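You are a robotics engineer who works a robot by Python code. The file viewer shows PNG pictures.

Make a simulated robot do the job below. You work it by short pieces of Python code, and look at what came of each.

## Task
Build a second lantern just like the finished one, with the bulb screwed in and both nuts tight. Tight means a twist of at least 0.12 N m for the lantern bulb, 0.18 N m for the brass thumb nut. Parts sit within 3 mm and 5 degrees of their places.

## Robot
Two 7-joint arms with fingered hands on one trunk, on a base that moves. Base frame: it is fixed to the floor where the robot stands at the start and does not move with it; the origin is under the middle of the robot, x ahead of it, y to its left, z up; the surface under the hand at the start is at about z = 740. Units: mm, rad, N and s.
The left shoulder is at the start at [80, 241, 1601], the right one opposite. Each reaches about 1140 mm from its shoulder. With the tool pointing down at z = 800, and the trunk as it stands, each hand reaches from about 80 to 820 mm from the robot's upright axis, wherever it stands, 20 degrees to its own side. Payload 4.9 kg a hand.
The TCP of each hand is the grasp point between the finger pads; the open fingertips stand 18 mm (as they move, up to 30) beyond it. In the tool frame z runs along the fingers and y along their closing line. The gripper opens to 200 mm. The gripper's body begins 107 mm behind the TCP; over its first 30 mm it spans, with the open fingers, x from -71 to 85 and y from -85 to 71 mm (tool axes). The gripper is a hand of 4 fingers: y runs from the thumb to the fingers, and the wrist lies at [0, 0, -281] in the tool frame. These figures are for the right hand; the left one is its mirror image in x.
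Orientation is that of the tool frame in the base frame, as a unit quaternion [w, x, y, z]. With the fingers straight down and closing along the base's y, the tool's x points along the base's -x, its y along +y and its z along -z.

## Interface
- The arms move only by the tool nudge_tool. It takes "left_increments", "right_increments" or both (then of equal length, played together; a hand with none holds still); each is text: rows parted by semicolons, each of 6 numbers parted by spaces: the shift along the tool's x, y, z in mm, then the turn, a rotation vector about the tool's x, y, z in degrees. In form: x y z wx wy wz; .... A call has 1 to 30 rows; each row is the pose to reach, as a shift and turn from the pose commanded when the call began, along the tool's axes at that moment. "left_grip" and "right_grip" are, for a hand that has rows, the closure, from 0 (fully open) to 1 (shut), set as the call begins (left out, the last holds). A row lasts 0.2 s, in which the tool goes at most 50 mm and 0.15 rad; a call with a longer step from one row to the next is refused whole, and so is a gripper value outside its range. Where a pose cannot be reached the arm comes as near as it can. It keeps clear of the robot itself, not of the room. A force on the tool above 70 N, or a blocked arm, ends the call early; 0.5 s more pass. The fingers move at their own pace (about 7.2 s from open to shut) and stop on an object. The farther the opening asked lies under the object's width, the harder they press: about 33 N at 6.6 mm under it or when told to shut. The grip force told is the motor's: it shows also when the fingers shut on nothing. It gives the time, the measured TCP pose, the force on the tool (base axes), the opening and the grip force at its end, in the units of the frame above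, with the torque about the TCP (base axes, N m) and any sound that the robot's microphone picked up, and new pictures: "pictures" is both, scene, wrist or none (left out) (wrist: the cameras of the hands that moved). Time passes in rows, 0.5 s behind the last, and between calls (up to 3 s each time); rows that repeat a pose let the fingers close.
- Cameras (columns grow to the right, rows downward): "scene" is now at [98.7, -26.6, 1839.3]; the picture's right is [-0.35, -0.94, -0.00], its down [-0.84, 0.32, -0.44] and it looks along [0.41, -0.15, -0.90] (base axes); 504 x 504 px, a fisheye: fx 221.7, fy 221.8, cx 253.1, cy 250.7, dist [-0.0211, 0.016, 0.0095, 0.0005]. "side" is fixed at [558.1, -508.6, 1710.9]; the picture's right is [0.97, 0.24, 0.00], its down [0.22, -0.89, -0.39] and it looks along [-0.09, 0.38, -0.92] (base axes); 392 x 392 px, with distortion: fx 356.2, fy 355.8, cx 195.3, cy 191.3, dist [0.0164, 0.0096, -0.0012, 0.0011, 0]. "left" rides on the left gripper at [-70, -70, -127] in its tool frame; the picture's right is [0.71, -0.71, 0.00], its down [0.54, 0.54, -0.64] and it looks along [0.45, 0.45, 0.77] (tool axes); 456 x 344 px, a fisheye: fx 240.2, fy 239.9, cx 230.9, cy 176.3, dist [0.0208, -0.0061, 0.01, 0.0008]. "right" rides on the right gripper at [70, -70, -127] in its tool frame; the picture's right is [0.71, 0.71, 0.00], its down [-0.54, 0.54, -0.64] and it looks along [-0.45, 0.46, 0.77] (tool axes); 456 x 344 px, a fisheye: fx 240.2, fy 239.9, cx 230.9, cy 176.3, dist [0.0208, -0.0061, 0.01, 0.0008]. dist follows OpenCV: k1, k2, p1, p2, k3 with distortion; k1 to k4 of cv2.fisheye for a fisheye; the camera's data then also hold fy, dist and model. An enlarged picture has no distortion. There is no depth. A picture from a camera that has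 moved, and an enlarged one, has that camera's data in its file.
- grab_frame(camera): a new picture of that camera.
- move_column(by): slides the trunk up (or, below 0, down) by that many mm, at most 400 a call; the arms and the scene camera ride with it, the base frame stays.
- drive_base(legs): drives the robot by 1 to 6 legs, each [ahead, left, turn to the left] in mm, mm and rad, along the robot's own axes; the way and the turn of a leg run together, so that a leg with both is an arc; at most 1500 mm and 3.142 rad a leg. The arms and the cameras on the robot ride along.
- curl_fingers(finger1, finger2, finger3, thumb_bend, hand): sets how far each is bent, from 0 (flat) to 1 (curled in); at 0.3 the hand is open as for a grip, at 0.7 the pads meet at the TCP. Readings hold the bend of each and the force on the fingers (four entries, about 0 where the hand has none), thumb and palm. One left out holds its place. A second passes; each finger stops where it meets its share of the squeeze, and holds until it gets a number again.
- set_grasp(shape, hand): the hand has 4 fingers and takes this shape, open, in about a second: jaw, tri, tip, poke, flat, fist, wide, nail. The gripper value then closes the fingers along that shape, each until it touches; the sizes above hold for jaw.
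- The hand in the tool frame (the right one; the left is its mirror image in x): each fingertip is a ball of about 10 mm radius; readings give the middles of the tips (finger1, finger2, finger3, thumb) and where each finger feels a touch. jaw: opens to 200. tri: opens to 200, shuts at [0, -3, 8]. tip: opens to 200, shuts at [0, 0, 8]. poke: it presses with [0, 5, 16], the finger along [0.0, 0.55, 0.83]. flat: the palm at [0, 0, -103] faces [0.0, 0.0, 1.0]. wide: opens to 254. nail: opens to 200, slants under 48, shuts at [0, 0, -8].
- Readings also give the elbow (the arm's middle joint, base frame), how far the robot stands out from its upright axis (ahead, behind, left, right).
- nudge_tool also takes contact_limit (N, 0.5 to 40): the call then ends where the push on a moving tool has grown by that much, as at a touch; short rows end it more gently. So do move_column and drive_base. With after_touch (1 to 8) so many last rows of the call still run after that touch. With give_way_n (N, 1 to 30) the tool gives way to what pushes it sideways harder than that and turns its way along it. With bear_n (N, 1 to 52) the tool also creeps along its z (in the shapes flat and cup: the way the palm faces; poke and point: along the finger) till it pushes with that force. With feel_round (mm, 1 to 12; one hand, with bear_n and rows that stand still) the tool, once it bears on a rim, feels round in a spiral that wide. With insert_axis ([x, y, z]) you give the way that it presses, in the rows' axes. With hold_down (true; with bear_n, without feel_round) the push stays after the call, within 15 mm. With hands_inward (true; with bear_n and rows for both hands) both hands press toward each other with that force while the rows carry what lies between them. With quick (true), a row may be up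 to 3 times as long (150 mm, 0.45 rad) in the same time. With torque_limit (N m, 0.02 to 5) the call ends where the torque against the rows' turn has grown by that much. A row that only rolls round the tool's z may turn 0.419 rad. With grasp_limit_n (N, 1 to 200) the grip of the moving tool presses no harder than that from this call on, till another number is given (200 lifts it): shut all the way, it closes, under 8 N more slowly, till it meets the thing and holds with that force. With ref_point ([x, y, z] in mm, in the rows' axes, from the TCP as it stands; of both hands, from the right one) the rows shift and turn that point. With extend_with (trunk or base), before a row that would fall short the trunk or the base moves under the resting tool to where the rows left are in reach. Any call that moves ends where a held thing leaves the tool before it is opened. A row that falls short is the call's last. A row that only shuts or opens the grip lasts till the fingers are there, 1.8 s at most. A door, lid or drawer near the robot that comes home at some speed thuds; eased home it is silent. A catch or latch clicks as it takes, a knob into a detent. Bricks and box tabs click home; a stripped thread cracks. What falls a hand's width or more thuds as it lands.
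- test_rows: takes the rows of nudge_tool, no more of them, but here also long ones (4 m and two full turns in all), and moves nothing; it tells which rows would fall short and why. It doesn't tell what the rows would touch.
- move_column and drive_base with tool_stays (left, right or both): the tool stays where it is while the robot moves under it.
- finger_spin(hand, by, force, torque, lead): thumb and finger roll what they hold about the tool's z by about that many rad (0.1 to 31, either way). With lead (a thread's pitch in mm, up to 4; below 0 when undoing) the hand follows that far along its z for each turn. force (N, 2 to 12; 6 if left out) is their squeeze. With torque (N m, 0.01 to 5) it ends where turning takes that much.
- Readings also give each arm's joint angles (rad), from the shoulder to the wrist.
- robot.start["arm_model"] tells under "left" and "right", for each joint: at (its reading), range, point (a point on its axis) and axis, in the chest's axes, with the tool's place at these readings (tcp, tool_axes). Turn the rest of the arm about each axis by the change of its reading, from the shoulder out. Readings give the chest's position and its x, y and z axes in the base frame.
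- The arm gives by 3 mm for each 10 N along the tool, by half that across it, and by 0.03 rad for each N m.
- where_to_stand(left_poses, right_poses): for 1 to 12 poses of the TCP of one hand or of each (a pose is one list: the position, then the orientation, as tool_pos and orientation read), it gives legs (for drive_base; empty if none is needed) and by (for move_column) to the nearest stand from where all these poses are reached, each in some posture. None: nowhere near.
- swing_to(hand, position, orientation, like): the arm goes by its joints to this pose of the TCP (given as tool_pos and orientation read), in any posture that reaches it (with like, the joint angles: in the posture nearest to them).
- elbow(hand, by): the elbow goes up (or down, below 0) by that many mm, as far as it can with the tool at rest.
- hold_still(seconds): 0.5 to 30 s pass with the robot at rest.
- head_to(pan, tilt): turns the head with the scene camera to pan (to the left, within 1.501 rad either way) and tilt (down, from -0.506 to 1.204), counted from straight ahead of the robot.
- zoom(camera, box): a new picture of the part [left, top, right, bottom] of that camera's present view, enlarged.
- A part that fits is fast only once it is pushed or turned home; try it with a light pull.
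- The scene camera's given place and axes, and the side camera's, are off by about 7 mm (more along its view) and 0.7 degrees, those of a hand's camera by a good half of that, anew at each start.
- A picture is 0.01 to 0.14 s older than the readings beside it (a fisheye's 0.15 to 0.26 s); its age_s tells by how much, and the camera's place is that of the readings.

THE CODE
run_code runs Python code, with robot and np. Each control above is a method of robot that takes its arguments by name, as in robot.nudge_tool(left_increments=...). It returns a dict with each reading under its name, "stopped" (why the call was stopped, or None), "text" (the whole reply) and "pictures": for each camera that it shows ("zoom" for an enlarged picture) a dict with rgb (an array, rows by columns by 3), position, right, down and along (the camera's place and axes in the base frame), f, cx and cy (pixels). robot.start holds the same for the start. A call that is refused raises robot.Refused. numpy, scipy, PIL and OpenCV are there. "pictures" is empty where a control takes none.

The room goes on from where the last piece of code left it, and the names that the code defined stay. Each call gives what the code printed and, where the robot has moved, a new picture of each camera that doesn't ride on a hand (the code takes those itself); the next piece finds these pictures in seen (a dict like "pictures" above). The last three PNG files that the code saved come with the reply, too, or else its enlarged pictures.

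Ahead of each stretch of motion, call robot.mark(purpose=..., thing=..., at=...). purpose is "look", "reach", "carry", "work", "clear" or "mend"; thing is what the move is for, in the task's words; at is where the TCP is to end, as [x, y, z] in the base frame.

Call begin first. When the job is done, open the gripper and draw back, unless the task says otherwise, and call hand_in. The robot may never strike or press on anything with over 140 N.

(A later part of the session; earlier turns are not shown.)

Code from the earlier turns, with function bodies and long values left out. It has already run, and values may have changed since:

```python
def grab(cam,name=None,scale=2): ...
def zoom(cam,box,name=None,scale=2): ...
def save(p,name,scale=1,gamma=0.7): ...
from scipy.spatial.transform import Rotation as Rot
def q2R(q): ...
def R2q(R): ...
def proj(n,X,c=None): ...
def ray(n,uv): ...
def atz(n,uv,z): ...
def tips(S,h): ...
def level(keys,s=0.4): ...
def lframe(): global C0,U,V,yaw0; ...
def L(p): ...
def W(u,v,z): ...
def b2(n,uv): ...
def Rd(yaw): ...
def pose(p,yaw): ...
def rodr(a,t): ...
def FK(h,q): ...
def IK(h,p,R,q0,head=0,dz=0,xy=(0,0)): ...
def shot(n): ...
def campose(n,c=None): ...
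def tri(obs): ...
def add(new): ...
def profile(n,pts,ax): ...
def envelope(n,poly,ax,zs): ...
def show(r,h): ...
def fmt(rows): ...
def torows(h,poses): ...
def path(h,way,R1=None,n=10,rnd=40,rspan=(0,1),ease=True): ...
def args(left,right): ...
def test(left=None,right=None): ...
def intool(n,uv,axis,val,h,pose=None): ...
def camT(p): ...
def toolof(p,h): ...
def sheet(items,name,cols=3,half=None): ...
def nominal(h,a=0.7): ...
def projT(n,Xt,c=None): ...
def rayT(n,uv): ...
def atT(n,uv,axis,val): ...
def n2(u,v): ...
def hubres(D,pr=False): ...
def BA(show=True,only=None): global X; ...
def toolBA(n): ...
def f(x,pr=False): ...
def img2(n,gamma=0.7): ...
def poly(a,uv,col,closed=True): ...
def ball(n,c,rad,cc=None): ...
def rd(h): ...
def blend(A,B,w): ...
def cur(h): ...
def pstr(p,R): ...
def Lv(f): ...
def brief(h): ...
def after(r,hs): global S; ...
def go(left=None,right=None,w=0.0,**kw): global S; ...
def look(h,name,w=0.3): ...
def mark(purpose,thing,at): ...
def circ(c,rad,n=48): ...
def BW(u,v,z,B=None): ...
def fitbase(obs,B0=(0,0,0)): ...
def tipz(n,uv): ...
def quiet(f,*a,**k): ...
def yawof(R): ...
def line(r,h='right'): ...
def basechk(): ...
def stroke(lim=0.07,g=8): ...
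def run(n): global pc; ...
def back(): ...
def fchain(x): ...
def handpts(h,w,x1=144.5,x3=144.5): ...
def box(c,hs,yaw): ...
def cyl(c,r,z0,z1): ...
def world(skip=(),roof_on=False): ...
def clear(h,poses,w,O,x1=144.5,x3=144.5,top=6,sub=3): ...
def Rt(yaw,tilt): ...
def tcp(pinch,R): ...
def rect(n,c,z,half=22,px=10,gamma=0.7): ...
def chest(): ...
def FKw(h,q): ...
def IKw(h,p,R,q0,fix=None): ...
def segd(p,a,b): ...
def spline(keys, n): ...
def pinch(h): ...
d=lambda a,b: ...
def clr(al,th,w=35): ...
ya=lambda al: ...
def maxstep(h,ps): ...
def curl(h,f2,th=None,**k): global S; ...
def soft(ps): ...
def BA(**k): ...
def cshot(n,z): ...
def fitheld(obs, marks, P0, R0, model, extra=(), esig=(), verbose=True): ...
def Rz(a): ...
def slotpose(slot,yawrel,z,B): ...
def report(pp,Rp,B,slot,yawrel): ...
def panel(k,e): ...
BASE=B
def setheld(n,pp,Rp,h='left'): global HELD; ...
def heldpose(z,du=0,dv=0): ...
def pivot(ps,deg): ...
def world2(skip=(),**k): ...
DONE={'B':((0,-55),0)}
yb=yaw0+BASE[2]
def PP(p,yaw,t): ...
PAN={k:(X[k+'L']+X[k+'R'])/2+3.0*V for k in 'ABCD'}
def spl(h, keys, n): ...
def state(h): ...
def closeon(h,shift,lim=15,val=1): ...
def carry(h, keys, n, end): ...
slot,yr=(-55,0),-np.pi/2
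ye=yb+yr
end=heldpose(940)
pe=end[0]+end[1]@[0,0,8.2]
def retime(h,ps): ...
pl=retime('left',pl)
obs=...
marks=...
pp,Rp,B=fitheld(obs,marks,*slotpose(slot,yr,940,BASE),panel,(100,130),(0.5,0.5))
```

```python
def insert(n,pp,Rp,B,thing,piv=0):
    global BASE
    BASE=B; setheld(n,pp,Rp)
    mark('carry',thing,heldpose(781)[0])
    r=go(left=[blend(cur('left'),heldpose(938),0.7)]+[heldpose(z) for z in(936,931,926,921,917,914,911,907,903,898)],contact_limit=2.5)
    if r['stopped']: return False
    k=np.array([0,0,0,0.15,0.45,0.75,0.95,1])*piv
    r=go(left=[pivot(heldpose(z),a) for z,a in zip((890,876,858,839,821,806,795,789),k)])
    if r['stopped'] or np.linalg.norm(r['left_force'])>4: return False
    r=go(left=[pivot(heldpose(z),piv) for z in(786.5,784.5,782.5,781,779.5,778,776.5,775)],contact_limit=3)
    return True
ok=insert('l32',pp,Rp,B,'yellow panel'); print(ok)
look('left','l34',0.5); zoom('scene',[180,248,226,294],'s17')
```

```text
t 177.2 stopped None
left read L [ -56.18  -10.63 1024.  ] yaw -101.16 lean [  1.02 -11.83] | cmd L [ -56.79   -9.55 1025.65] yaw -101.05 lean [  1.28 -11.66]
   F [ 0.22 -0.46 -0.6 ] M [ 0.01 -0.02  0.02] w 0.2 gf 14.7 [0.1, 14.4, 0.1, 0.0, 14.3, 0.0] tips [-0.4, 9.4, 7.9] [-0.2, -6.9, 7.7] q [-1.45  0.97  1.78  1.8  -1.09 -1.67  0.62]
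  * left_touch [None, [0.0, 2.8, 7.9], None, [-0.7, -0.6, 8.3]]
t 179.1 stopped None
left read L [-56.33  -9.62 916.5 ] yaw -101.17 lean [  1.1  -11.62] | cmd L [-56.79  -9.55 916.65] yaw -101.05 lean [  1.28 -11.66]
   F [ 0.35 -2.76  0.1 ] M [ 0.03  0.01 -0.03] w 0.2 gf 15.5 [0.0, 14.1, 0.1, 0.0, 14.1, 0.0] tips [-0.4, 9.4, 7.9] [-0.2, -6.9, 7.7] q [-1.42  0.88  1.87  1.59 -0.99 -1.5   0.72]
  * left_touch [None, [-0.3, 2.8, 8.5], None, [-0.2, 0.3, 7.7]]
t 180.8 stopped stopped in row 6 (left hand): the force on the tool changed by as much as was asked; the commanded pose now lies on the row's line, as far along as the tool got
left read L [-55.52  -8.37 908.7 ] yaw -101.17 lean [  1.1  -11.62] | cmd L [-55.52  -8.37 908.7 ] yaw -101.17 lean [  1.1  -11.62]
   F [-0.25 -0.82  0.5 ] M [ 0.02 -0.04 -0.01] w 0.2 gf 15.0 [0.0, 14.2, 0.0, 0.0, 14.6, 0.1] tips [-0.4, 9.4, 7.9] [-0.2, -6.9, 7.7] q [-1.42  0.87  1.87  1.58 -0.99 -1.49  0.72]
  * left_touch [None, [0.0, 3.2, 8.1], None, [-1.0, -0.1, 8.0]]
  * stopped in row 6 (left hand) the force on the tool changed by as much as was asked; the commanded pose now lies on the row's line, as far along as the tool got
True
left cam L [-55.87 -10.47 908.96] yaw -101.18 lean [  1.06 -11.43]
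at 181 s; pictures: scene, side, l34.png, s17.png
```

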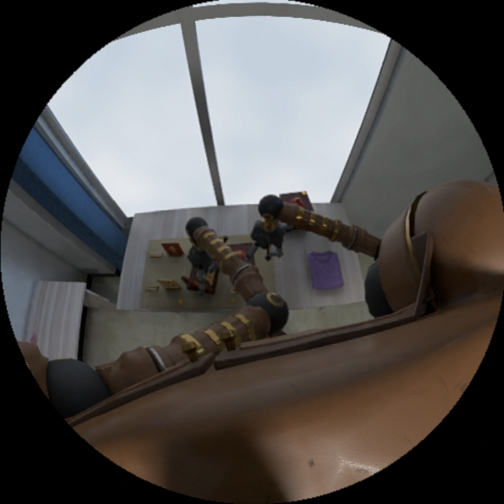

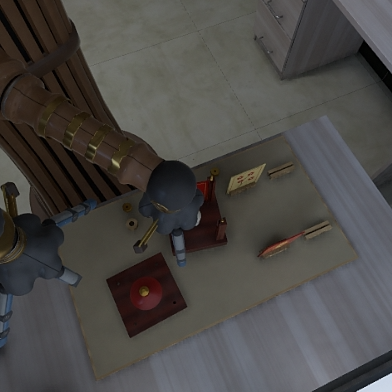

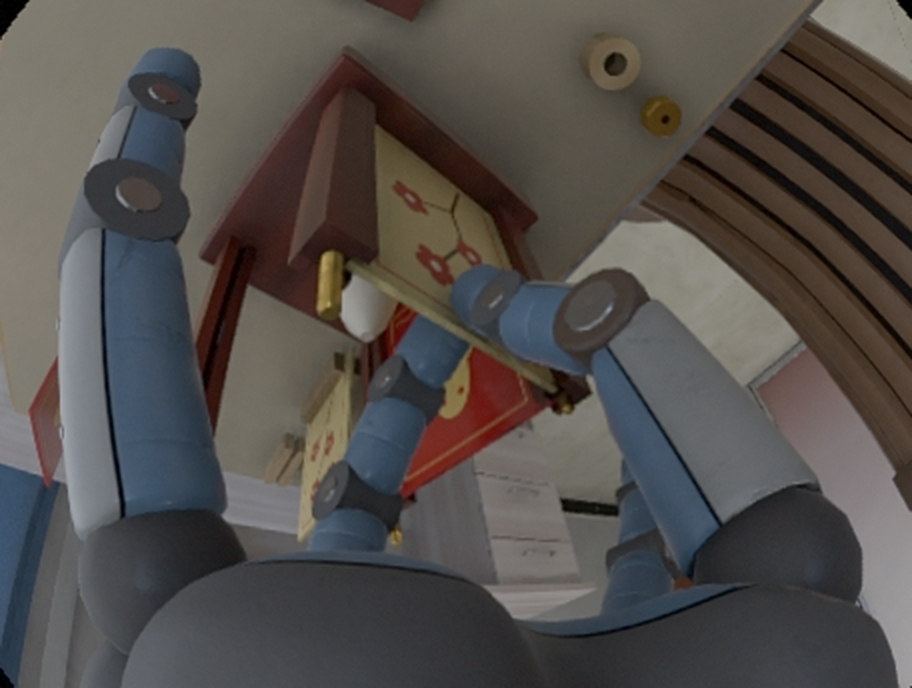

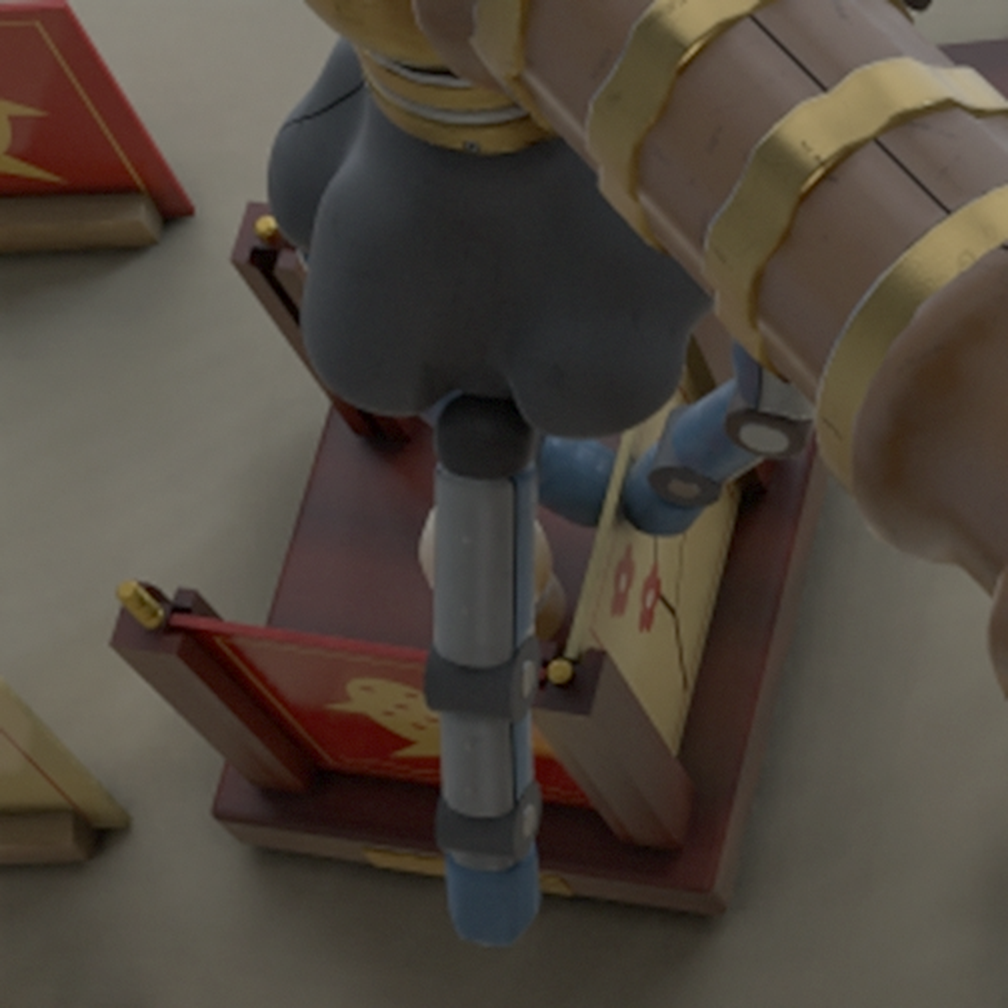

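```python
DONE['D']=(slot,yr)
p0,y0,t0=state('left'); g=PAN['C']-[0,0,10.5]
pl=spl('left',[(2,p0+[0,0,0.7],y0,t0),(3,p0+[0,0,5],y0,t0),(6,p0+[0,0,88]+5*V+5*U,y0+0.08,t0),(12,W(60,90,992),yaw0-0.9,12),(18,g+[0,0,60],yaw0-0.08,12),(21,g+[0,0,0.7],yaw0,12),(22,g,yaw0,12)],22)
pl=retime('left',pl); c1=clear('left',pl[2:],22,world2()); print(len(pl),c1,clear('left',pl[3:10],10,world2(),116,116,top=3))
t=robot.test_rows(**args(pl,None))['text']; assert t.startswith('every') and c1[0][1][0]>6
mark('reach','red panel',pl[-1][0])
r=go(left=pl,left_grip=0.89,w=0.3)
look('left','l35'); zoom('left',[110,50,350,290],'l36'); zoom('side',[150,150,250,250],'d27')
```

```text
24 [('inD', (8.9, 'f22', 0.0)), ('panC', (9.0, 'f22', 21.0)), ('postFR', (36.4, 'f22', 0.0)), ('bulbtip', (38.0, 'f22', 0.0)), ('postNR', (38.2, 'f22', 0.0)), ('studFR', (41.2, 'f10', 0.0))] [('inD', (10.9, 'f22', 0.0)), ('postFR', (37.3, 'th2', 0.0)), ('postNR', (39.7, 'f22', 0.0))]
t 187.1 stopped None
left read L [171.12 155.55 875.9 ] yaw -0.26 lean [-11.92   0.02] | cmd L [171.83 155.98 875.81] yaw -0.08 lean [-11.92   0.01]
   F [ 0.04 -0.22 -0.7 ] M [ 0.04 -0.04  0.02] w 22.1 gf 0.0 [0.0, 0.0, 0.0, 0.0, 0.1, 0.0] tips [-0.2, 20.6, 8.2] [0.3, -20.4, 7.9] q [-0.5   1.02  1.81  0.96 -1.08 -1.25  2.15]
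left cam L [171.86 154.87 875.85] yaw -0.38 lean [-11.88   0.02]
at 187 s; pictures: scene, side, l35.png, l36.png, d27.png
```

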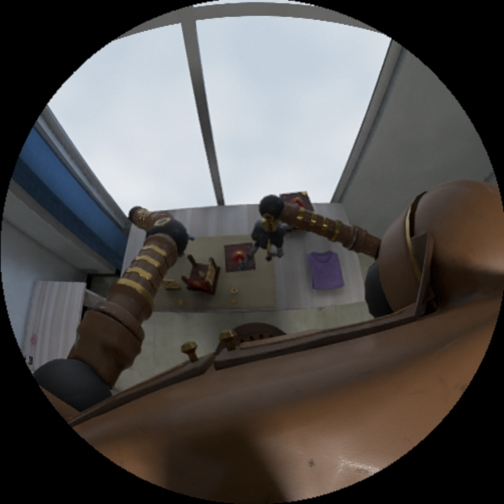

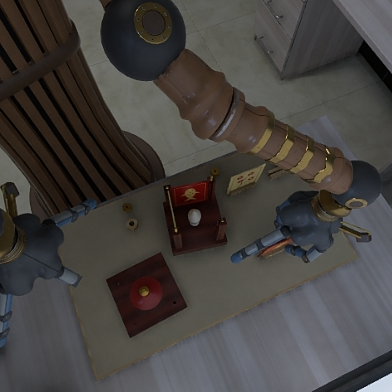

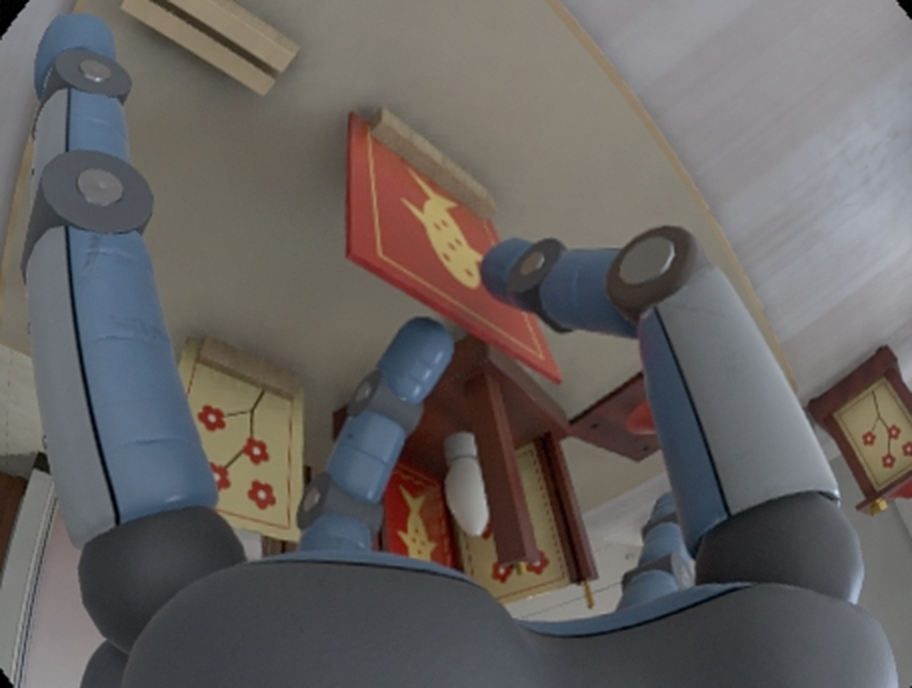

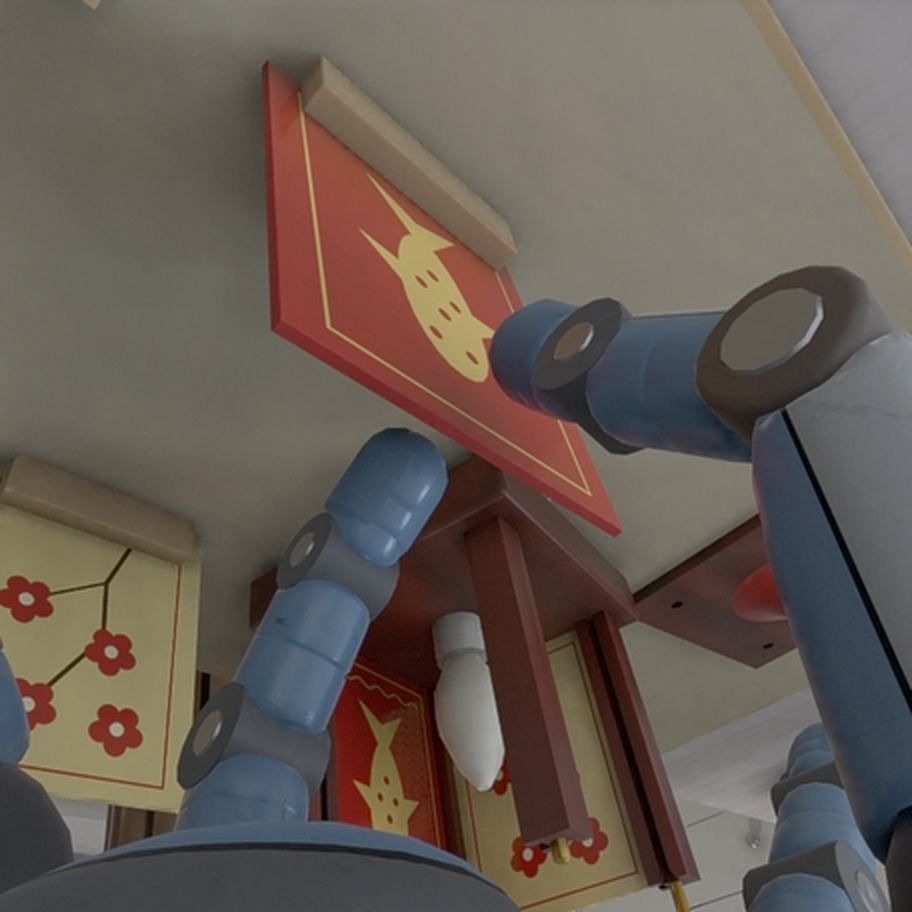

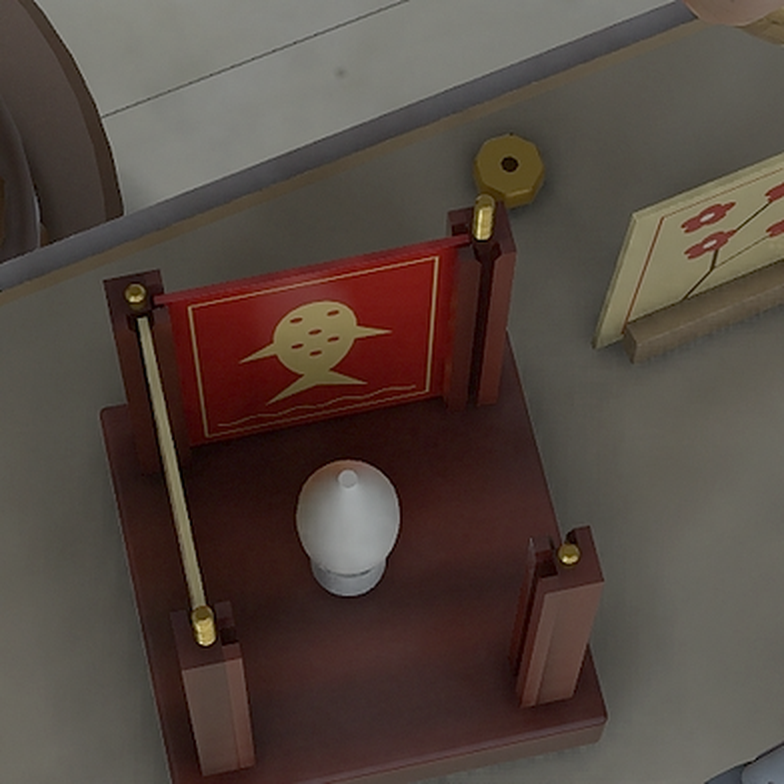

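```python
r=closeon('left',[-1.3,-1.3,0.4])
assert r['left_finger forces'][1]>8
slot,yr=(0,55),0
p0,y0,t0=state('left'); ye=yb+yr; end=heldpose(940); pe=end[0]+end[1]@[0,0,8.2]
pl=carry('left',[(2,p0+[0,0,22],y0,t0),(6,p0+[0,0,155]-15*U-10*V,y0-0.02,t0),(10,W(60,100,1076),yaw0-0.13,12),(13,pe+[0,0,10]+4*U,ye,12),(15,pe+[0,0,0.4],ye,12),(16,pe,ye,12)],16,end)
pl=retime('left',pl); t=robot.test_rows(**args(pl,None))['text']; assert t.startswith('every')
mark('carry','red panel',heldpose(781)[0])
r=go(left=pl,w=0.2)
look('left','l37'); zoom('left',[155,35,285,165],'l38'); zoom('left',[110,50,350,290],'l39'); zoom('side',[150,160,250,260],'d28')
```

```text
t 188.3 stopped None
left read L [172.13 157.2  874.6 ] yaw 0.15 lean [-11.97   0.17] | cmd L [173.02 156.95 875.16] yaw -0.17 lean [-11.9    0.01]
   F [ 0.34 -0.12  0.1 ] M [-0.01 -0.01  0.01] w 0.0 gf 13.2 [0.0, 1.8, 0.0, 0.0, 1.6, 0.0] tips [-0.2, 10.7, 9.2] [0.5, -8.3, 8.5] q [-0.5   1.02  1.81  0.95 -1.08 -1.25  2.17]
  * left_mean force [0.02, -0.12, 0.68]
  * left_touch [None, [0.2, 1.7, 9.8], None, [-0.6, -1.1, 8.3]]
  * right_mean force [-0.2, 0.11, 0.05]
Traceback (most recent call last):
  File "code80", line 3, in <module>
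    assert r['left_finger forces'][1]>8
           ^^^^^^^^^^^^^^^^^^^^^^^^^^^^
AssertionError
at 188 s; pictures: scene, side
```

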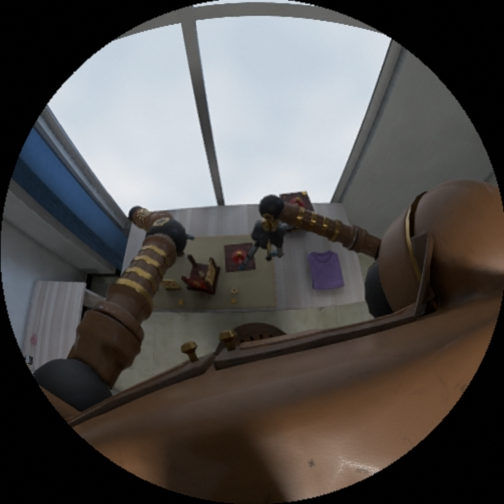

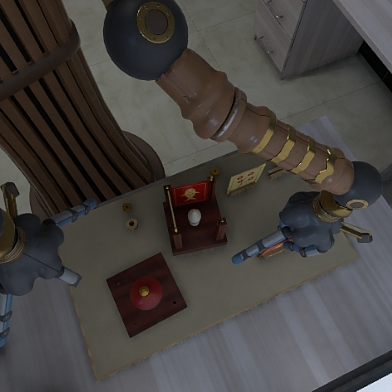

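```python
slot,yr=(0,55),0
p0,y0,t0=state('left'); ye=yb+yr; end=heldpose(940); pe=end[0]+end[1]@[0,0,8.2]
pl=carry('left',[(1,p0+[0,0,0.5],y0,t0),(3,p0+[0,0,22],y0,t0),(7,p0+[0,0,155]-15*U-10*V,y0-0.02,t0),(11,W(60,100,1076),yaw0-0.13,12),(14,pe+[0,0,10]+4*U,ye,12),(16,pe+[0,0,0.4],ye,12),(17,pe,ye,12)],17,end)
pl=retime('left',pl); t=robot.test_rows(**args(pl,None))['text']; assert t.startswith('every')
mark('carry','red panel',heldpose(781)[0])
r=go(left=pl,w=0.2)
look('left','l37'); zoom('left',[155,35,285,165],'l38'); zoom('left',[110,50,350,290],'l39'); zoom('side',[150,160,250,260],'d28')
```

```text
t 192.0 stopped None
left read L [  -9.9   56.9 1066.2] yaw -10.98 lean [-11.48  -1.42] | cmd L [  -9.44   55.28 1067.36] yaw -11.04 lean [-11.62  -1.31]
   F [-0.8   0.39 -0.2 ] M [-0.    0.05  0.01] w 0.0 gf 15.4 [0.0, 13.9, 0.0, 0.0, 14.0, 0.0] tips [-0.5, 8.3, 7.6] [-0.2, -7.4, 7.2] q [-1.15  1.25  1.9   1.83 -1.09 -1.54  1.85]
  * left_touch [None, [-0.2, 3.4, 7.6], None, [0.9, -0.3, 7.0]]
left cam L [  -9.92   55.69 1067.5 ] yaw -11.00 lean [-11.4   -1.35]
at 192 s; pictures: scene, side, l38.png, l39.png, d28.png
```

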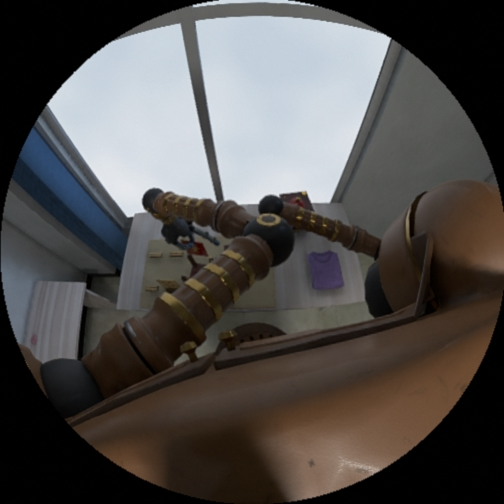

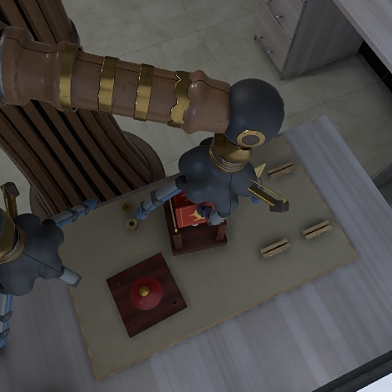

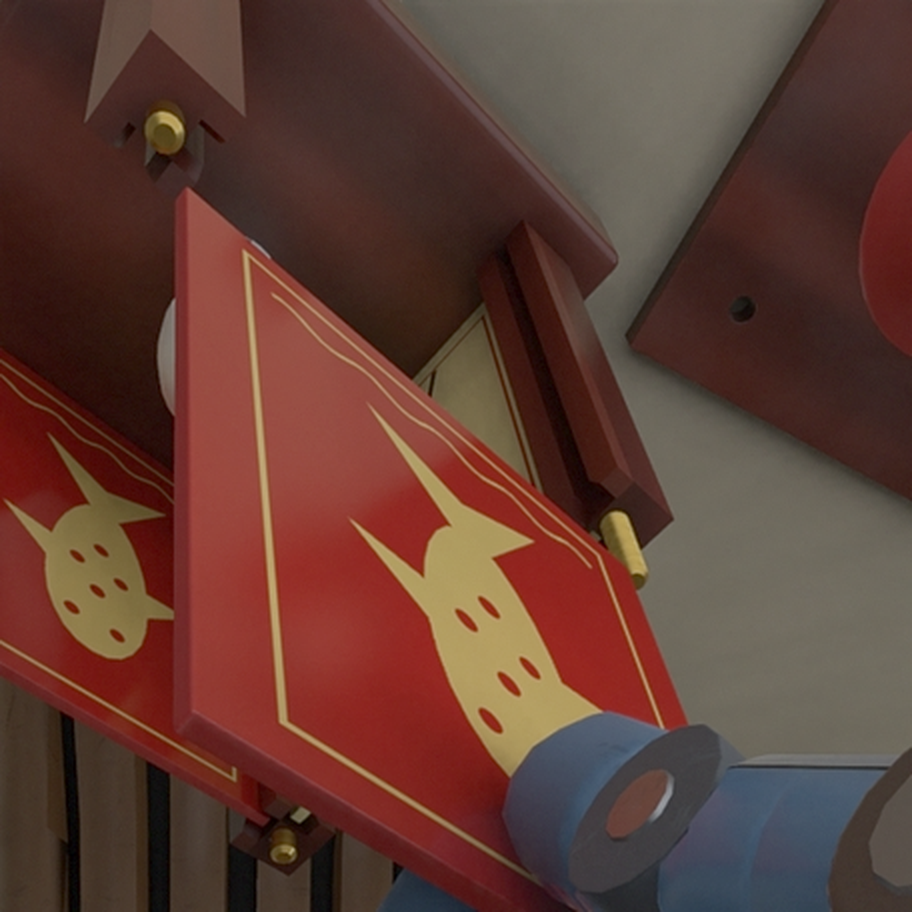

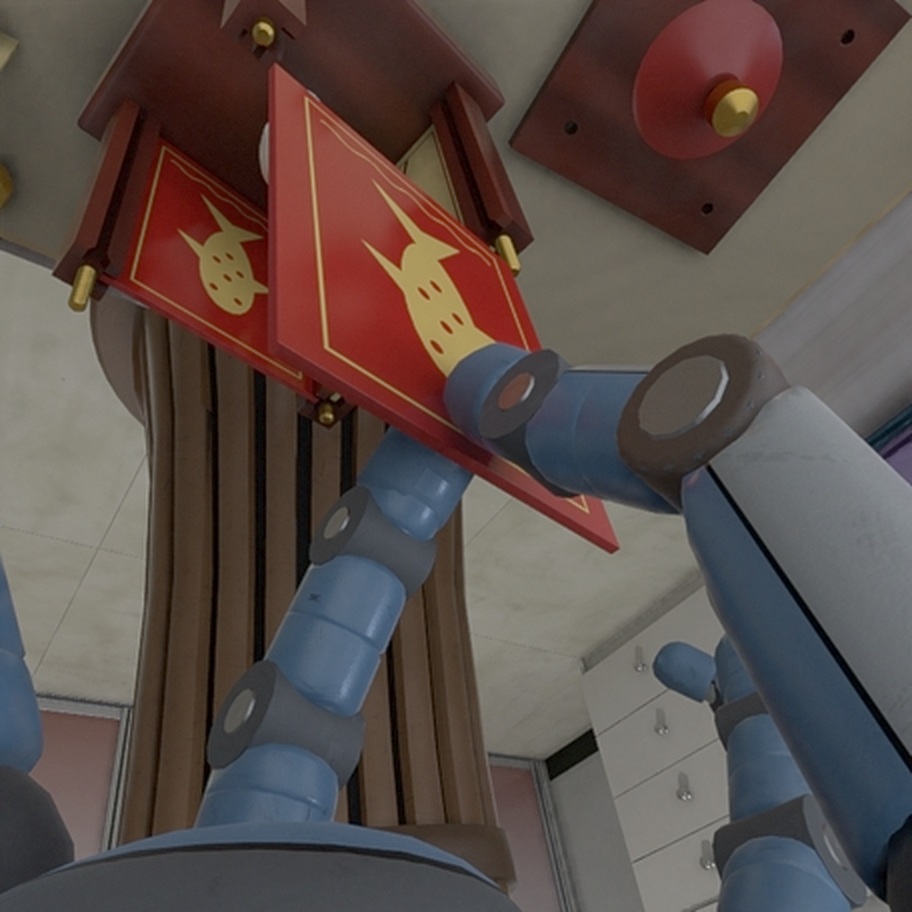

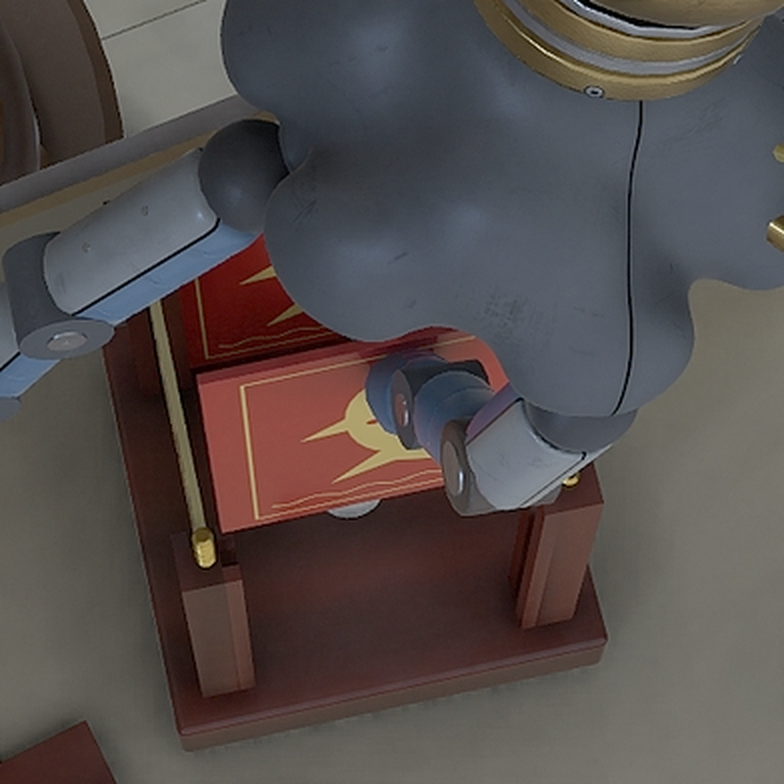

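```python
obs=[('l38',(1,-1,0),(187,185)),('l38',(1,1,0),(175,200)),('l38',(-1,-1,0),(630,570,1.5)),('l38',(1,-1,1),(192,710,1.5)),('l38',(1,1,1),(174,730)),('l39',(-1,-1,1),(620,548)),('l39',(-1,1,1),(613,553)),
('d28',(-1,-1,0),(220,532)),('d28',(-1,-1,1),(197,386)),('d28',(-1,1,1),(196,374))]
marks=[('l38','FL',(164,135.5)),('l38','FR',(638,581)),('l38','NR',(284,857)),('l39','NL',(77,304)),('l38','hNL',(742,309)),('l39','hNR',(707,209)),('l39','hFR',(848,37)),('d28','FR',(202,532))]
pp,Rp,B=fitheld(obs,marks,*slotpose(slot,yr,940,BASE),panel,(100.2,130),(0.3,0.3)); report(pp,Rp,B,slot,yr); print(pstr(*toolBA('l38')),'| cmd',pstr(*cur('left')))
```

```text
res [-0.03  0.33  0.52  0.93 -0.56 -1.15  0.67 -0.67 -0.27 -0.08  1.26 -0.25 -1.    0.88  1.8   0.74  0.53 -1.11 -0.84 -0.11] [ 0.41 -1.28 -1.97  0.13  0.   -0.17 -0.4   2.4   0.6  -0.19  0.54 -0.29 -0.06 -0.26 -1.64  1.76]
dims [100.88 129.95] base [ -1.53  -1.49 -11.16] sd [0.29 0.28 0.54] [0.08 0.08 0.13]
corners (along, across, z): [ 51.55  -0.58 940.27] [-48.45  -0.96 939.71] rot deg [ 0.75 -0.32  0.22]
L [  -9.05   56.38 1065.58] yaw -10.94 lean [-11.3   -1.37] | cmd L [  -9.59   55.4  1067.4 ] yaw -11.03 lean [-11.56  -1.32]
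at 192 s; pictures: none, as the robot has not moved
```

```python
Bkeep=BASE.copy()
ok=insert('l38',pp,Rp,B,'red panel'); print(ok); BASE=Bkeep
look('left','l40',0.5); zoom('side',[200,140,300,240],'d29')
```

```text
t 194.7 stopped None
left read L [ -10.32   53.18 1023.3 ] yaw -10.85 lean [-11.91  -0.48] | cmd L [  -9.42   53.86 1023.59] yaw -11.16 lean [-11.75  -0.75]
   F [-0.02  0.36  0.2 ] M [-0.01 -0.01 -0.03] w 0.0 gf 15.5 [0.0, 14.0, 0.0, 0.1, 13.9, 0.1] tips [-0.5, 8.3, 7.6] [-0.2, -7.4, 7.2] q [-1.15  1.2   1.95  1.78 -1.02 -1.5   1.85]
  * left_touch [None, [-0.4, 2.9, 8.3], None, [-0.2, -1.1, 6.8]]
t 196.8 stopped None
left read L [-11.44  52.83 916.8 ] yaw -10.85 lean [-11.91  -0.48] | cmd L [ -9.42  53.86 914.59] yaw -11.16 lean [-11.75  -0.75]
   F [2.9  2.47 1.5 ] M [ 0.01 -0.    0.01] w 0.0 gf 15.3 [0.1, 13.6, 0.0, 0.0, 15.9, 0.1] tips [-1.3, 9.4, 6.8] [0.1, -7.9, 7.4] q [-1.1   1.09  2.04  1.58 -0.93 -1.35  1.89]
  * left_touch [None, [0.7, 2.1, 9.5], None, [-0.1, -0.8, 7.1]]
False
left cam L [-11.66  52.89 916.93] yaw -10.90 lean [-11.86  -0.45]
at 197 s; pictures: scene, side, l40.png, d29.png
```

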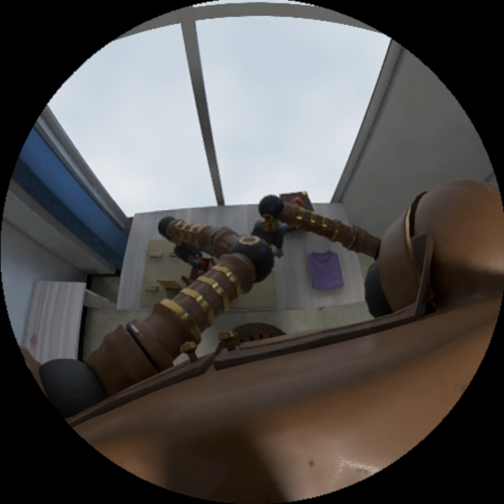

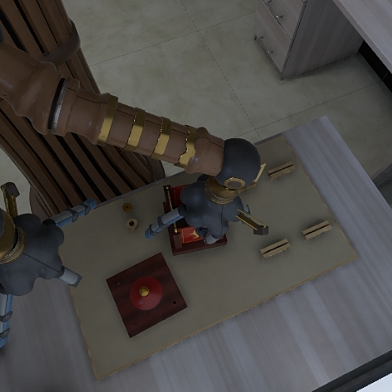

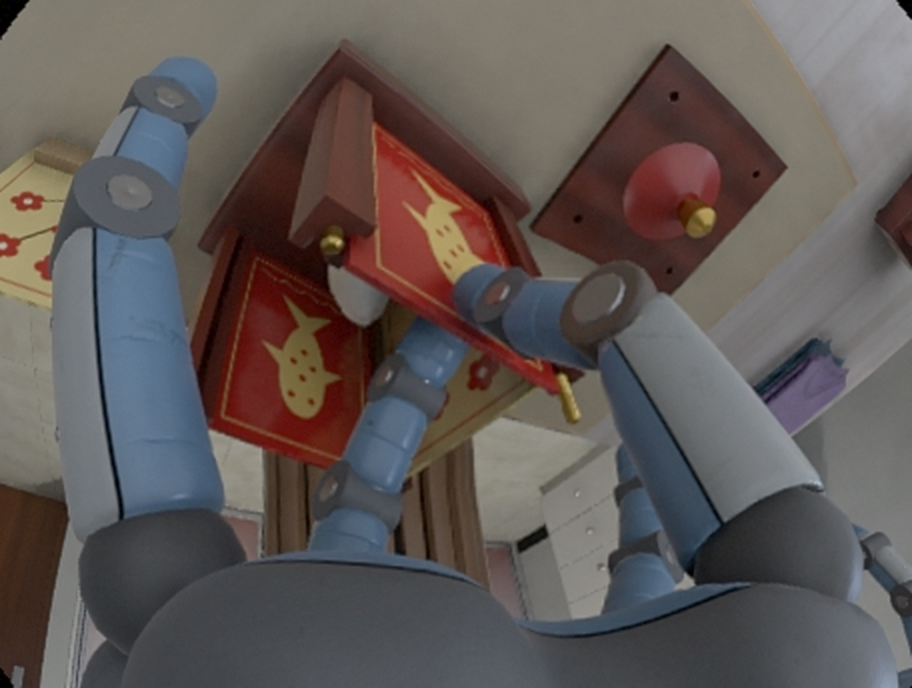

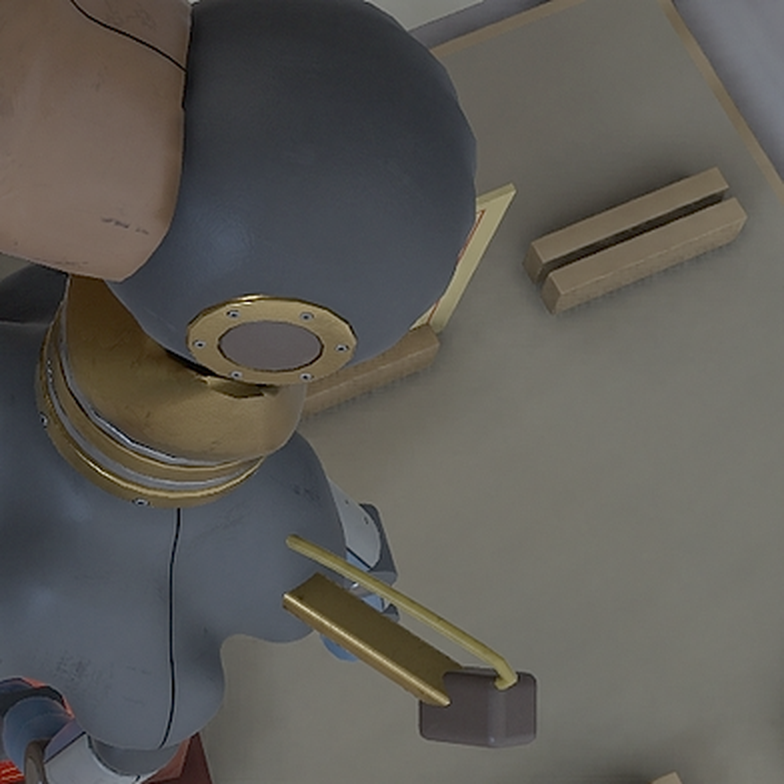

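```python
p,R=cur('left'); o=1.1*U+0.8*V
r=go(left=[(p+o*0.7-[0,0,2],R),(p+o-[0,0,4.5],R)])
p,R=cur('left')
r=go(left=[(p-[0,0,z],R) for z in(1.5,3,4.5,6,7.5,9)],contact_limit=3)
look('left','l41',0.5)
DONE['C']=(slot,yr)
g=PAN['A']+24*U-[0,0,10.5]
for th in(24,27,30):
    ps=[PP(g,yaw0,th)]; print(th,clear('left',ps,22,world2(('panA',)),top=3),clear('left',ps,4,world2(('panA',)),116,116,top=3),clear('left',[PP(BW(55,24,900),yb-np.pi/2,th)],22,world2(('panA',)),116,116,top=3))
```

```text
t 197.7 stopped None
left read L [ -8.55  53.66 911.1 ] yaw -10.97 lean [-12.07  -0.69] | cmd L [ -9.44  54.18 911.26] yaw -11.03 lean [-11.8  -0.6]
   F [-0.28  0.04 -0.8 ] M [ 0.01  0.02 -0.03] w 0.0 gf 15.4 [0.0, 14.2, 0.0, 0.0, 14.2, 0.1] tips [-1.3, 9.4, 6.8] [-0.2, -7.4, 7.1] q [-1.09  1.08  2.04  1.56 -0.93 -1.34  1.89]
  * left_touch [None, [0.0, 1.7, 7.8], None, [0.1, -0.8, 6.5]]
t 199.1 stopped stopped in row 5 (left hand): the force on the tool changed by as much as was asked; the commanded pose now lies on the row's line, as far along as the tool got
left read L [ -9.36  53.41 906.  ] yaw -10.97 lean [-12.07  -0.69] | cmd L [ -9.36  53.41 906.  ] yaw -10.97 lean [-12.07  -0.69]
   F [ 0.42 -1.7   1.2 ] M [ 0.02 -0.04  0.04] w 0.0 gf 15.0 [0.1, 14.9, 0.0, 0.0, 13.6, 0.0] tips [-1.3, 9.4, 6.8] [-0.2, -7.4, 7.1] q [-1.09  1.07  2.04  1.55 -0.92 -1.33  1.9 ]
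  * left_touch [None, [-0.4, 1.6, 8.1], None, [0.5, -1.1, 7.4]]
  * stopped in row 5 (left hand) the force on the tool changed by as much as was asked; the commanded pose now lies on the row's line, as far along as the tool got
left cam L [ -9.98  54.01 906.6 ] yaw -10.98 lean [-11.79  -0.65]
24 [('studNL', (0.4, 'f32', 0.0)), ('postNL', (23.3, 'f32', 0.0)), ('inB', (26.5, 'f32', 0.0))] [('postNL', (7.3, 'f32', 0.0)), ('studNL', (12.5, 'f32', 0.0)), ('inB', (21.3, 'f32', 0.0))] [('inC', (11.7, 'th1', 0.0)), ('postFL', (14.9, 'th2', 0.0)), ('studNL', (17.0, 'f32', 0.0))]
27 [('studNL', (7.9, 'f32', 0.0)), ('postNL', (29.7, 'f32', 0.0)), ('inB', (33.9, 'f32', 0.0))] [('postNL', (12.2, 'f32', 0.0)), ('studNL', (15.3, 'f32', 0.0)), ('inB', (25.6, 'f32', 0.0))] [('inC', (10.6, 'th1', 0.0)), ('postFL', (14.8, 'th2', 0.0)), ('studNL', (18.5, 'f32', 0.0))]
30 [('studNL', (15.5, 'f32', 0.0)), ('postNL', (36.2, 'f32', 0.0)), ('standB', (38.3, 'f12', 0.0))] [('postNL', (17.7, 'f32', 0.0)), ('studNL', (18.4, 'f32', 0.0)), ('inB', (30.6, 'f32', 0.0))] [('inC', (9.3, 'th1', 0.0)), ('postFL', (14.6, 'th2', 0.0)), ('studNL', (20.7, 'f32', 0.0))]
at 199 s; pictures: scene, side, l41.png
```

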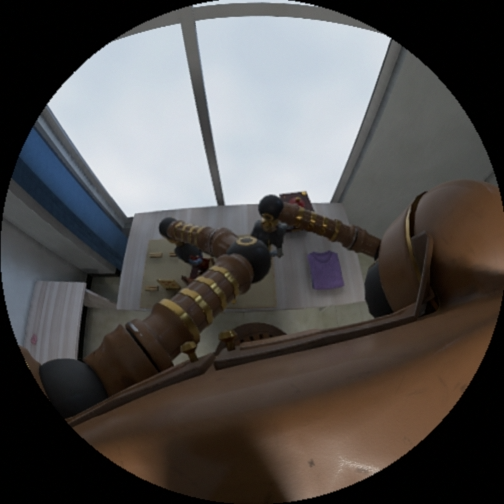

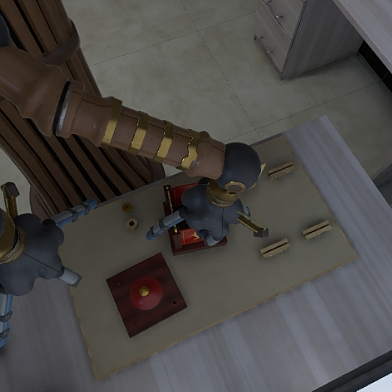

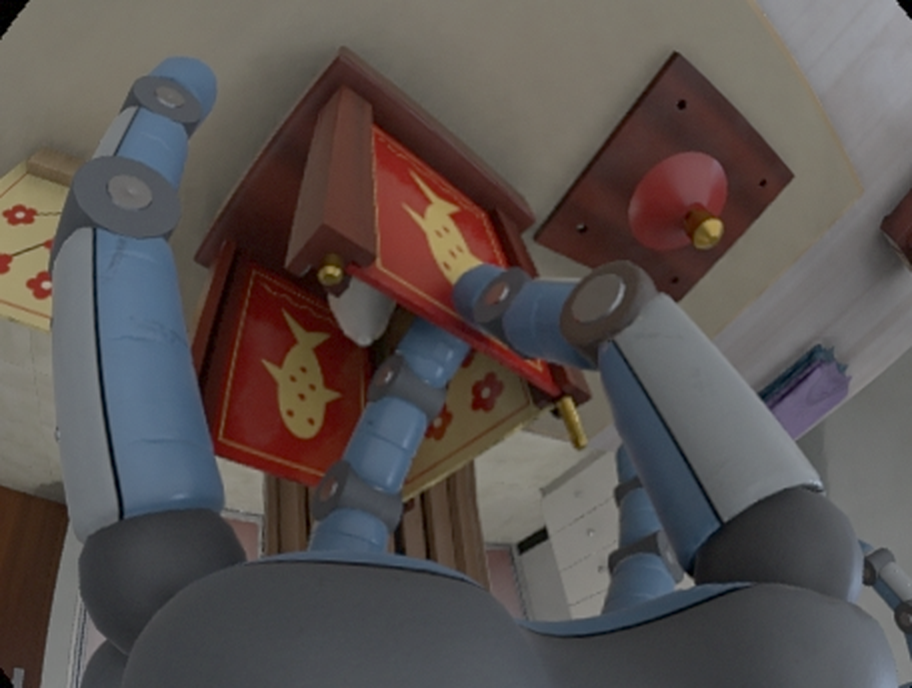

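```python
p0,y0,t0=state('left'); g=PAN['A']+23*U-[0,0,10.5]
pl=spl('left',[(2,p0+[0,0,0.7],y0,t0),(3,p0+[0,0,5],y0,t0),(6,p0+[0,0,80]+8*U,y0,t0+2),(10,W(120,0,975),yaw0-0.1,24),(13,g+[0,0,50],yaw0,29),(16,g+[0,0,0.7],yaw0,29),(17,g,yaw0,29)],17)
pl=retime('left',pl); c1=clear('left',pl[2:],22,world2()); print(len(pl),c1,clear('left',pl[3:10],10,world2(),116,116,top=3))
t=robot.test_rows(**args(pl,None))['text']; assert t.startswith('every') and c1[0][1][0]>6
mark('reach','yellow panel',pl[-1][0])
r=go(left=pl,left_grip=0.89,w=0.3)
look('left','l42'); zoom('left',[110,50,350,290],'l43'); zoom('side',[150,150,250,250],'d30')
print(proj('l43',X['AL']+4*V),proj('l43',X['AR']+4*V))
```

```text
17 [('inC', (8.8, 'f22', 0.0)), ('panA', (9.0, 'f22', 14.0)), ('studNL', (12.5, 'f32', 14.0)), ('postNL', (33.9, 'f32', 14.0)), ('bulbtip', (36.2, 'f22', 0.0)), ('postFL', (36.6, 'f22', 0.3))] [('inC', (9.7, 'f22', 0.0)), ('postFL', (36.9, 'f22', 0.0)), ('postFR', (39.5, 'f22', 0.0))]
t 203.6 stopped None
left read L [195.54 -43.5  875.6 ] yaw 0.18 lean [-27.89   0.08] | cmd L [196.43 -43.98 875.15] yaw 0.06 lean [-27.81   0.03]
   F [-0.14 -0.48  0.  ] M [ 0.01 -0.01 -0.02] w 22.5 gf 0.0 [0.1, 0.0, 0.1, 0.0, 0.1, 0.0] tips [-0.4, 20.6, 7.4] [-0.7, -21.2, 7.4] q [-0.48  0.95  1.99  1.36 -0.92 -1.62  1.66]
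left cam L [195.15 -43.13 877.23] yaw 0.14 lean [-27.78   0.1 ]
[386.67 423.18] [630.28 500.4 ]
at 204 s; pictures: scene, side, l42.png, l43.png, d30.png
```

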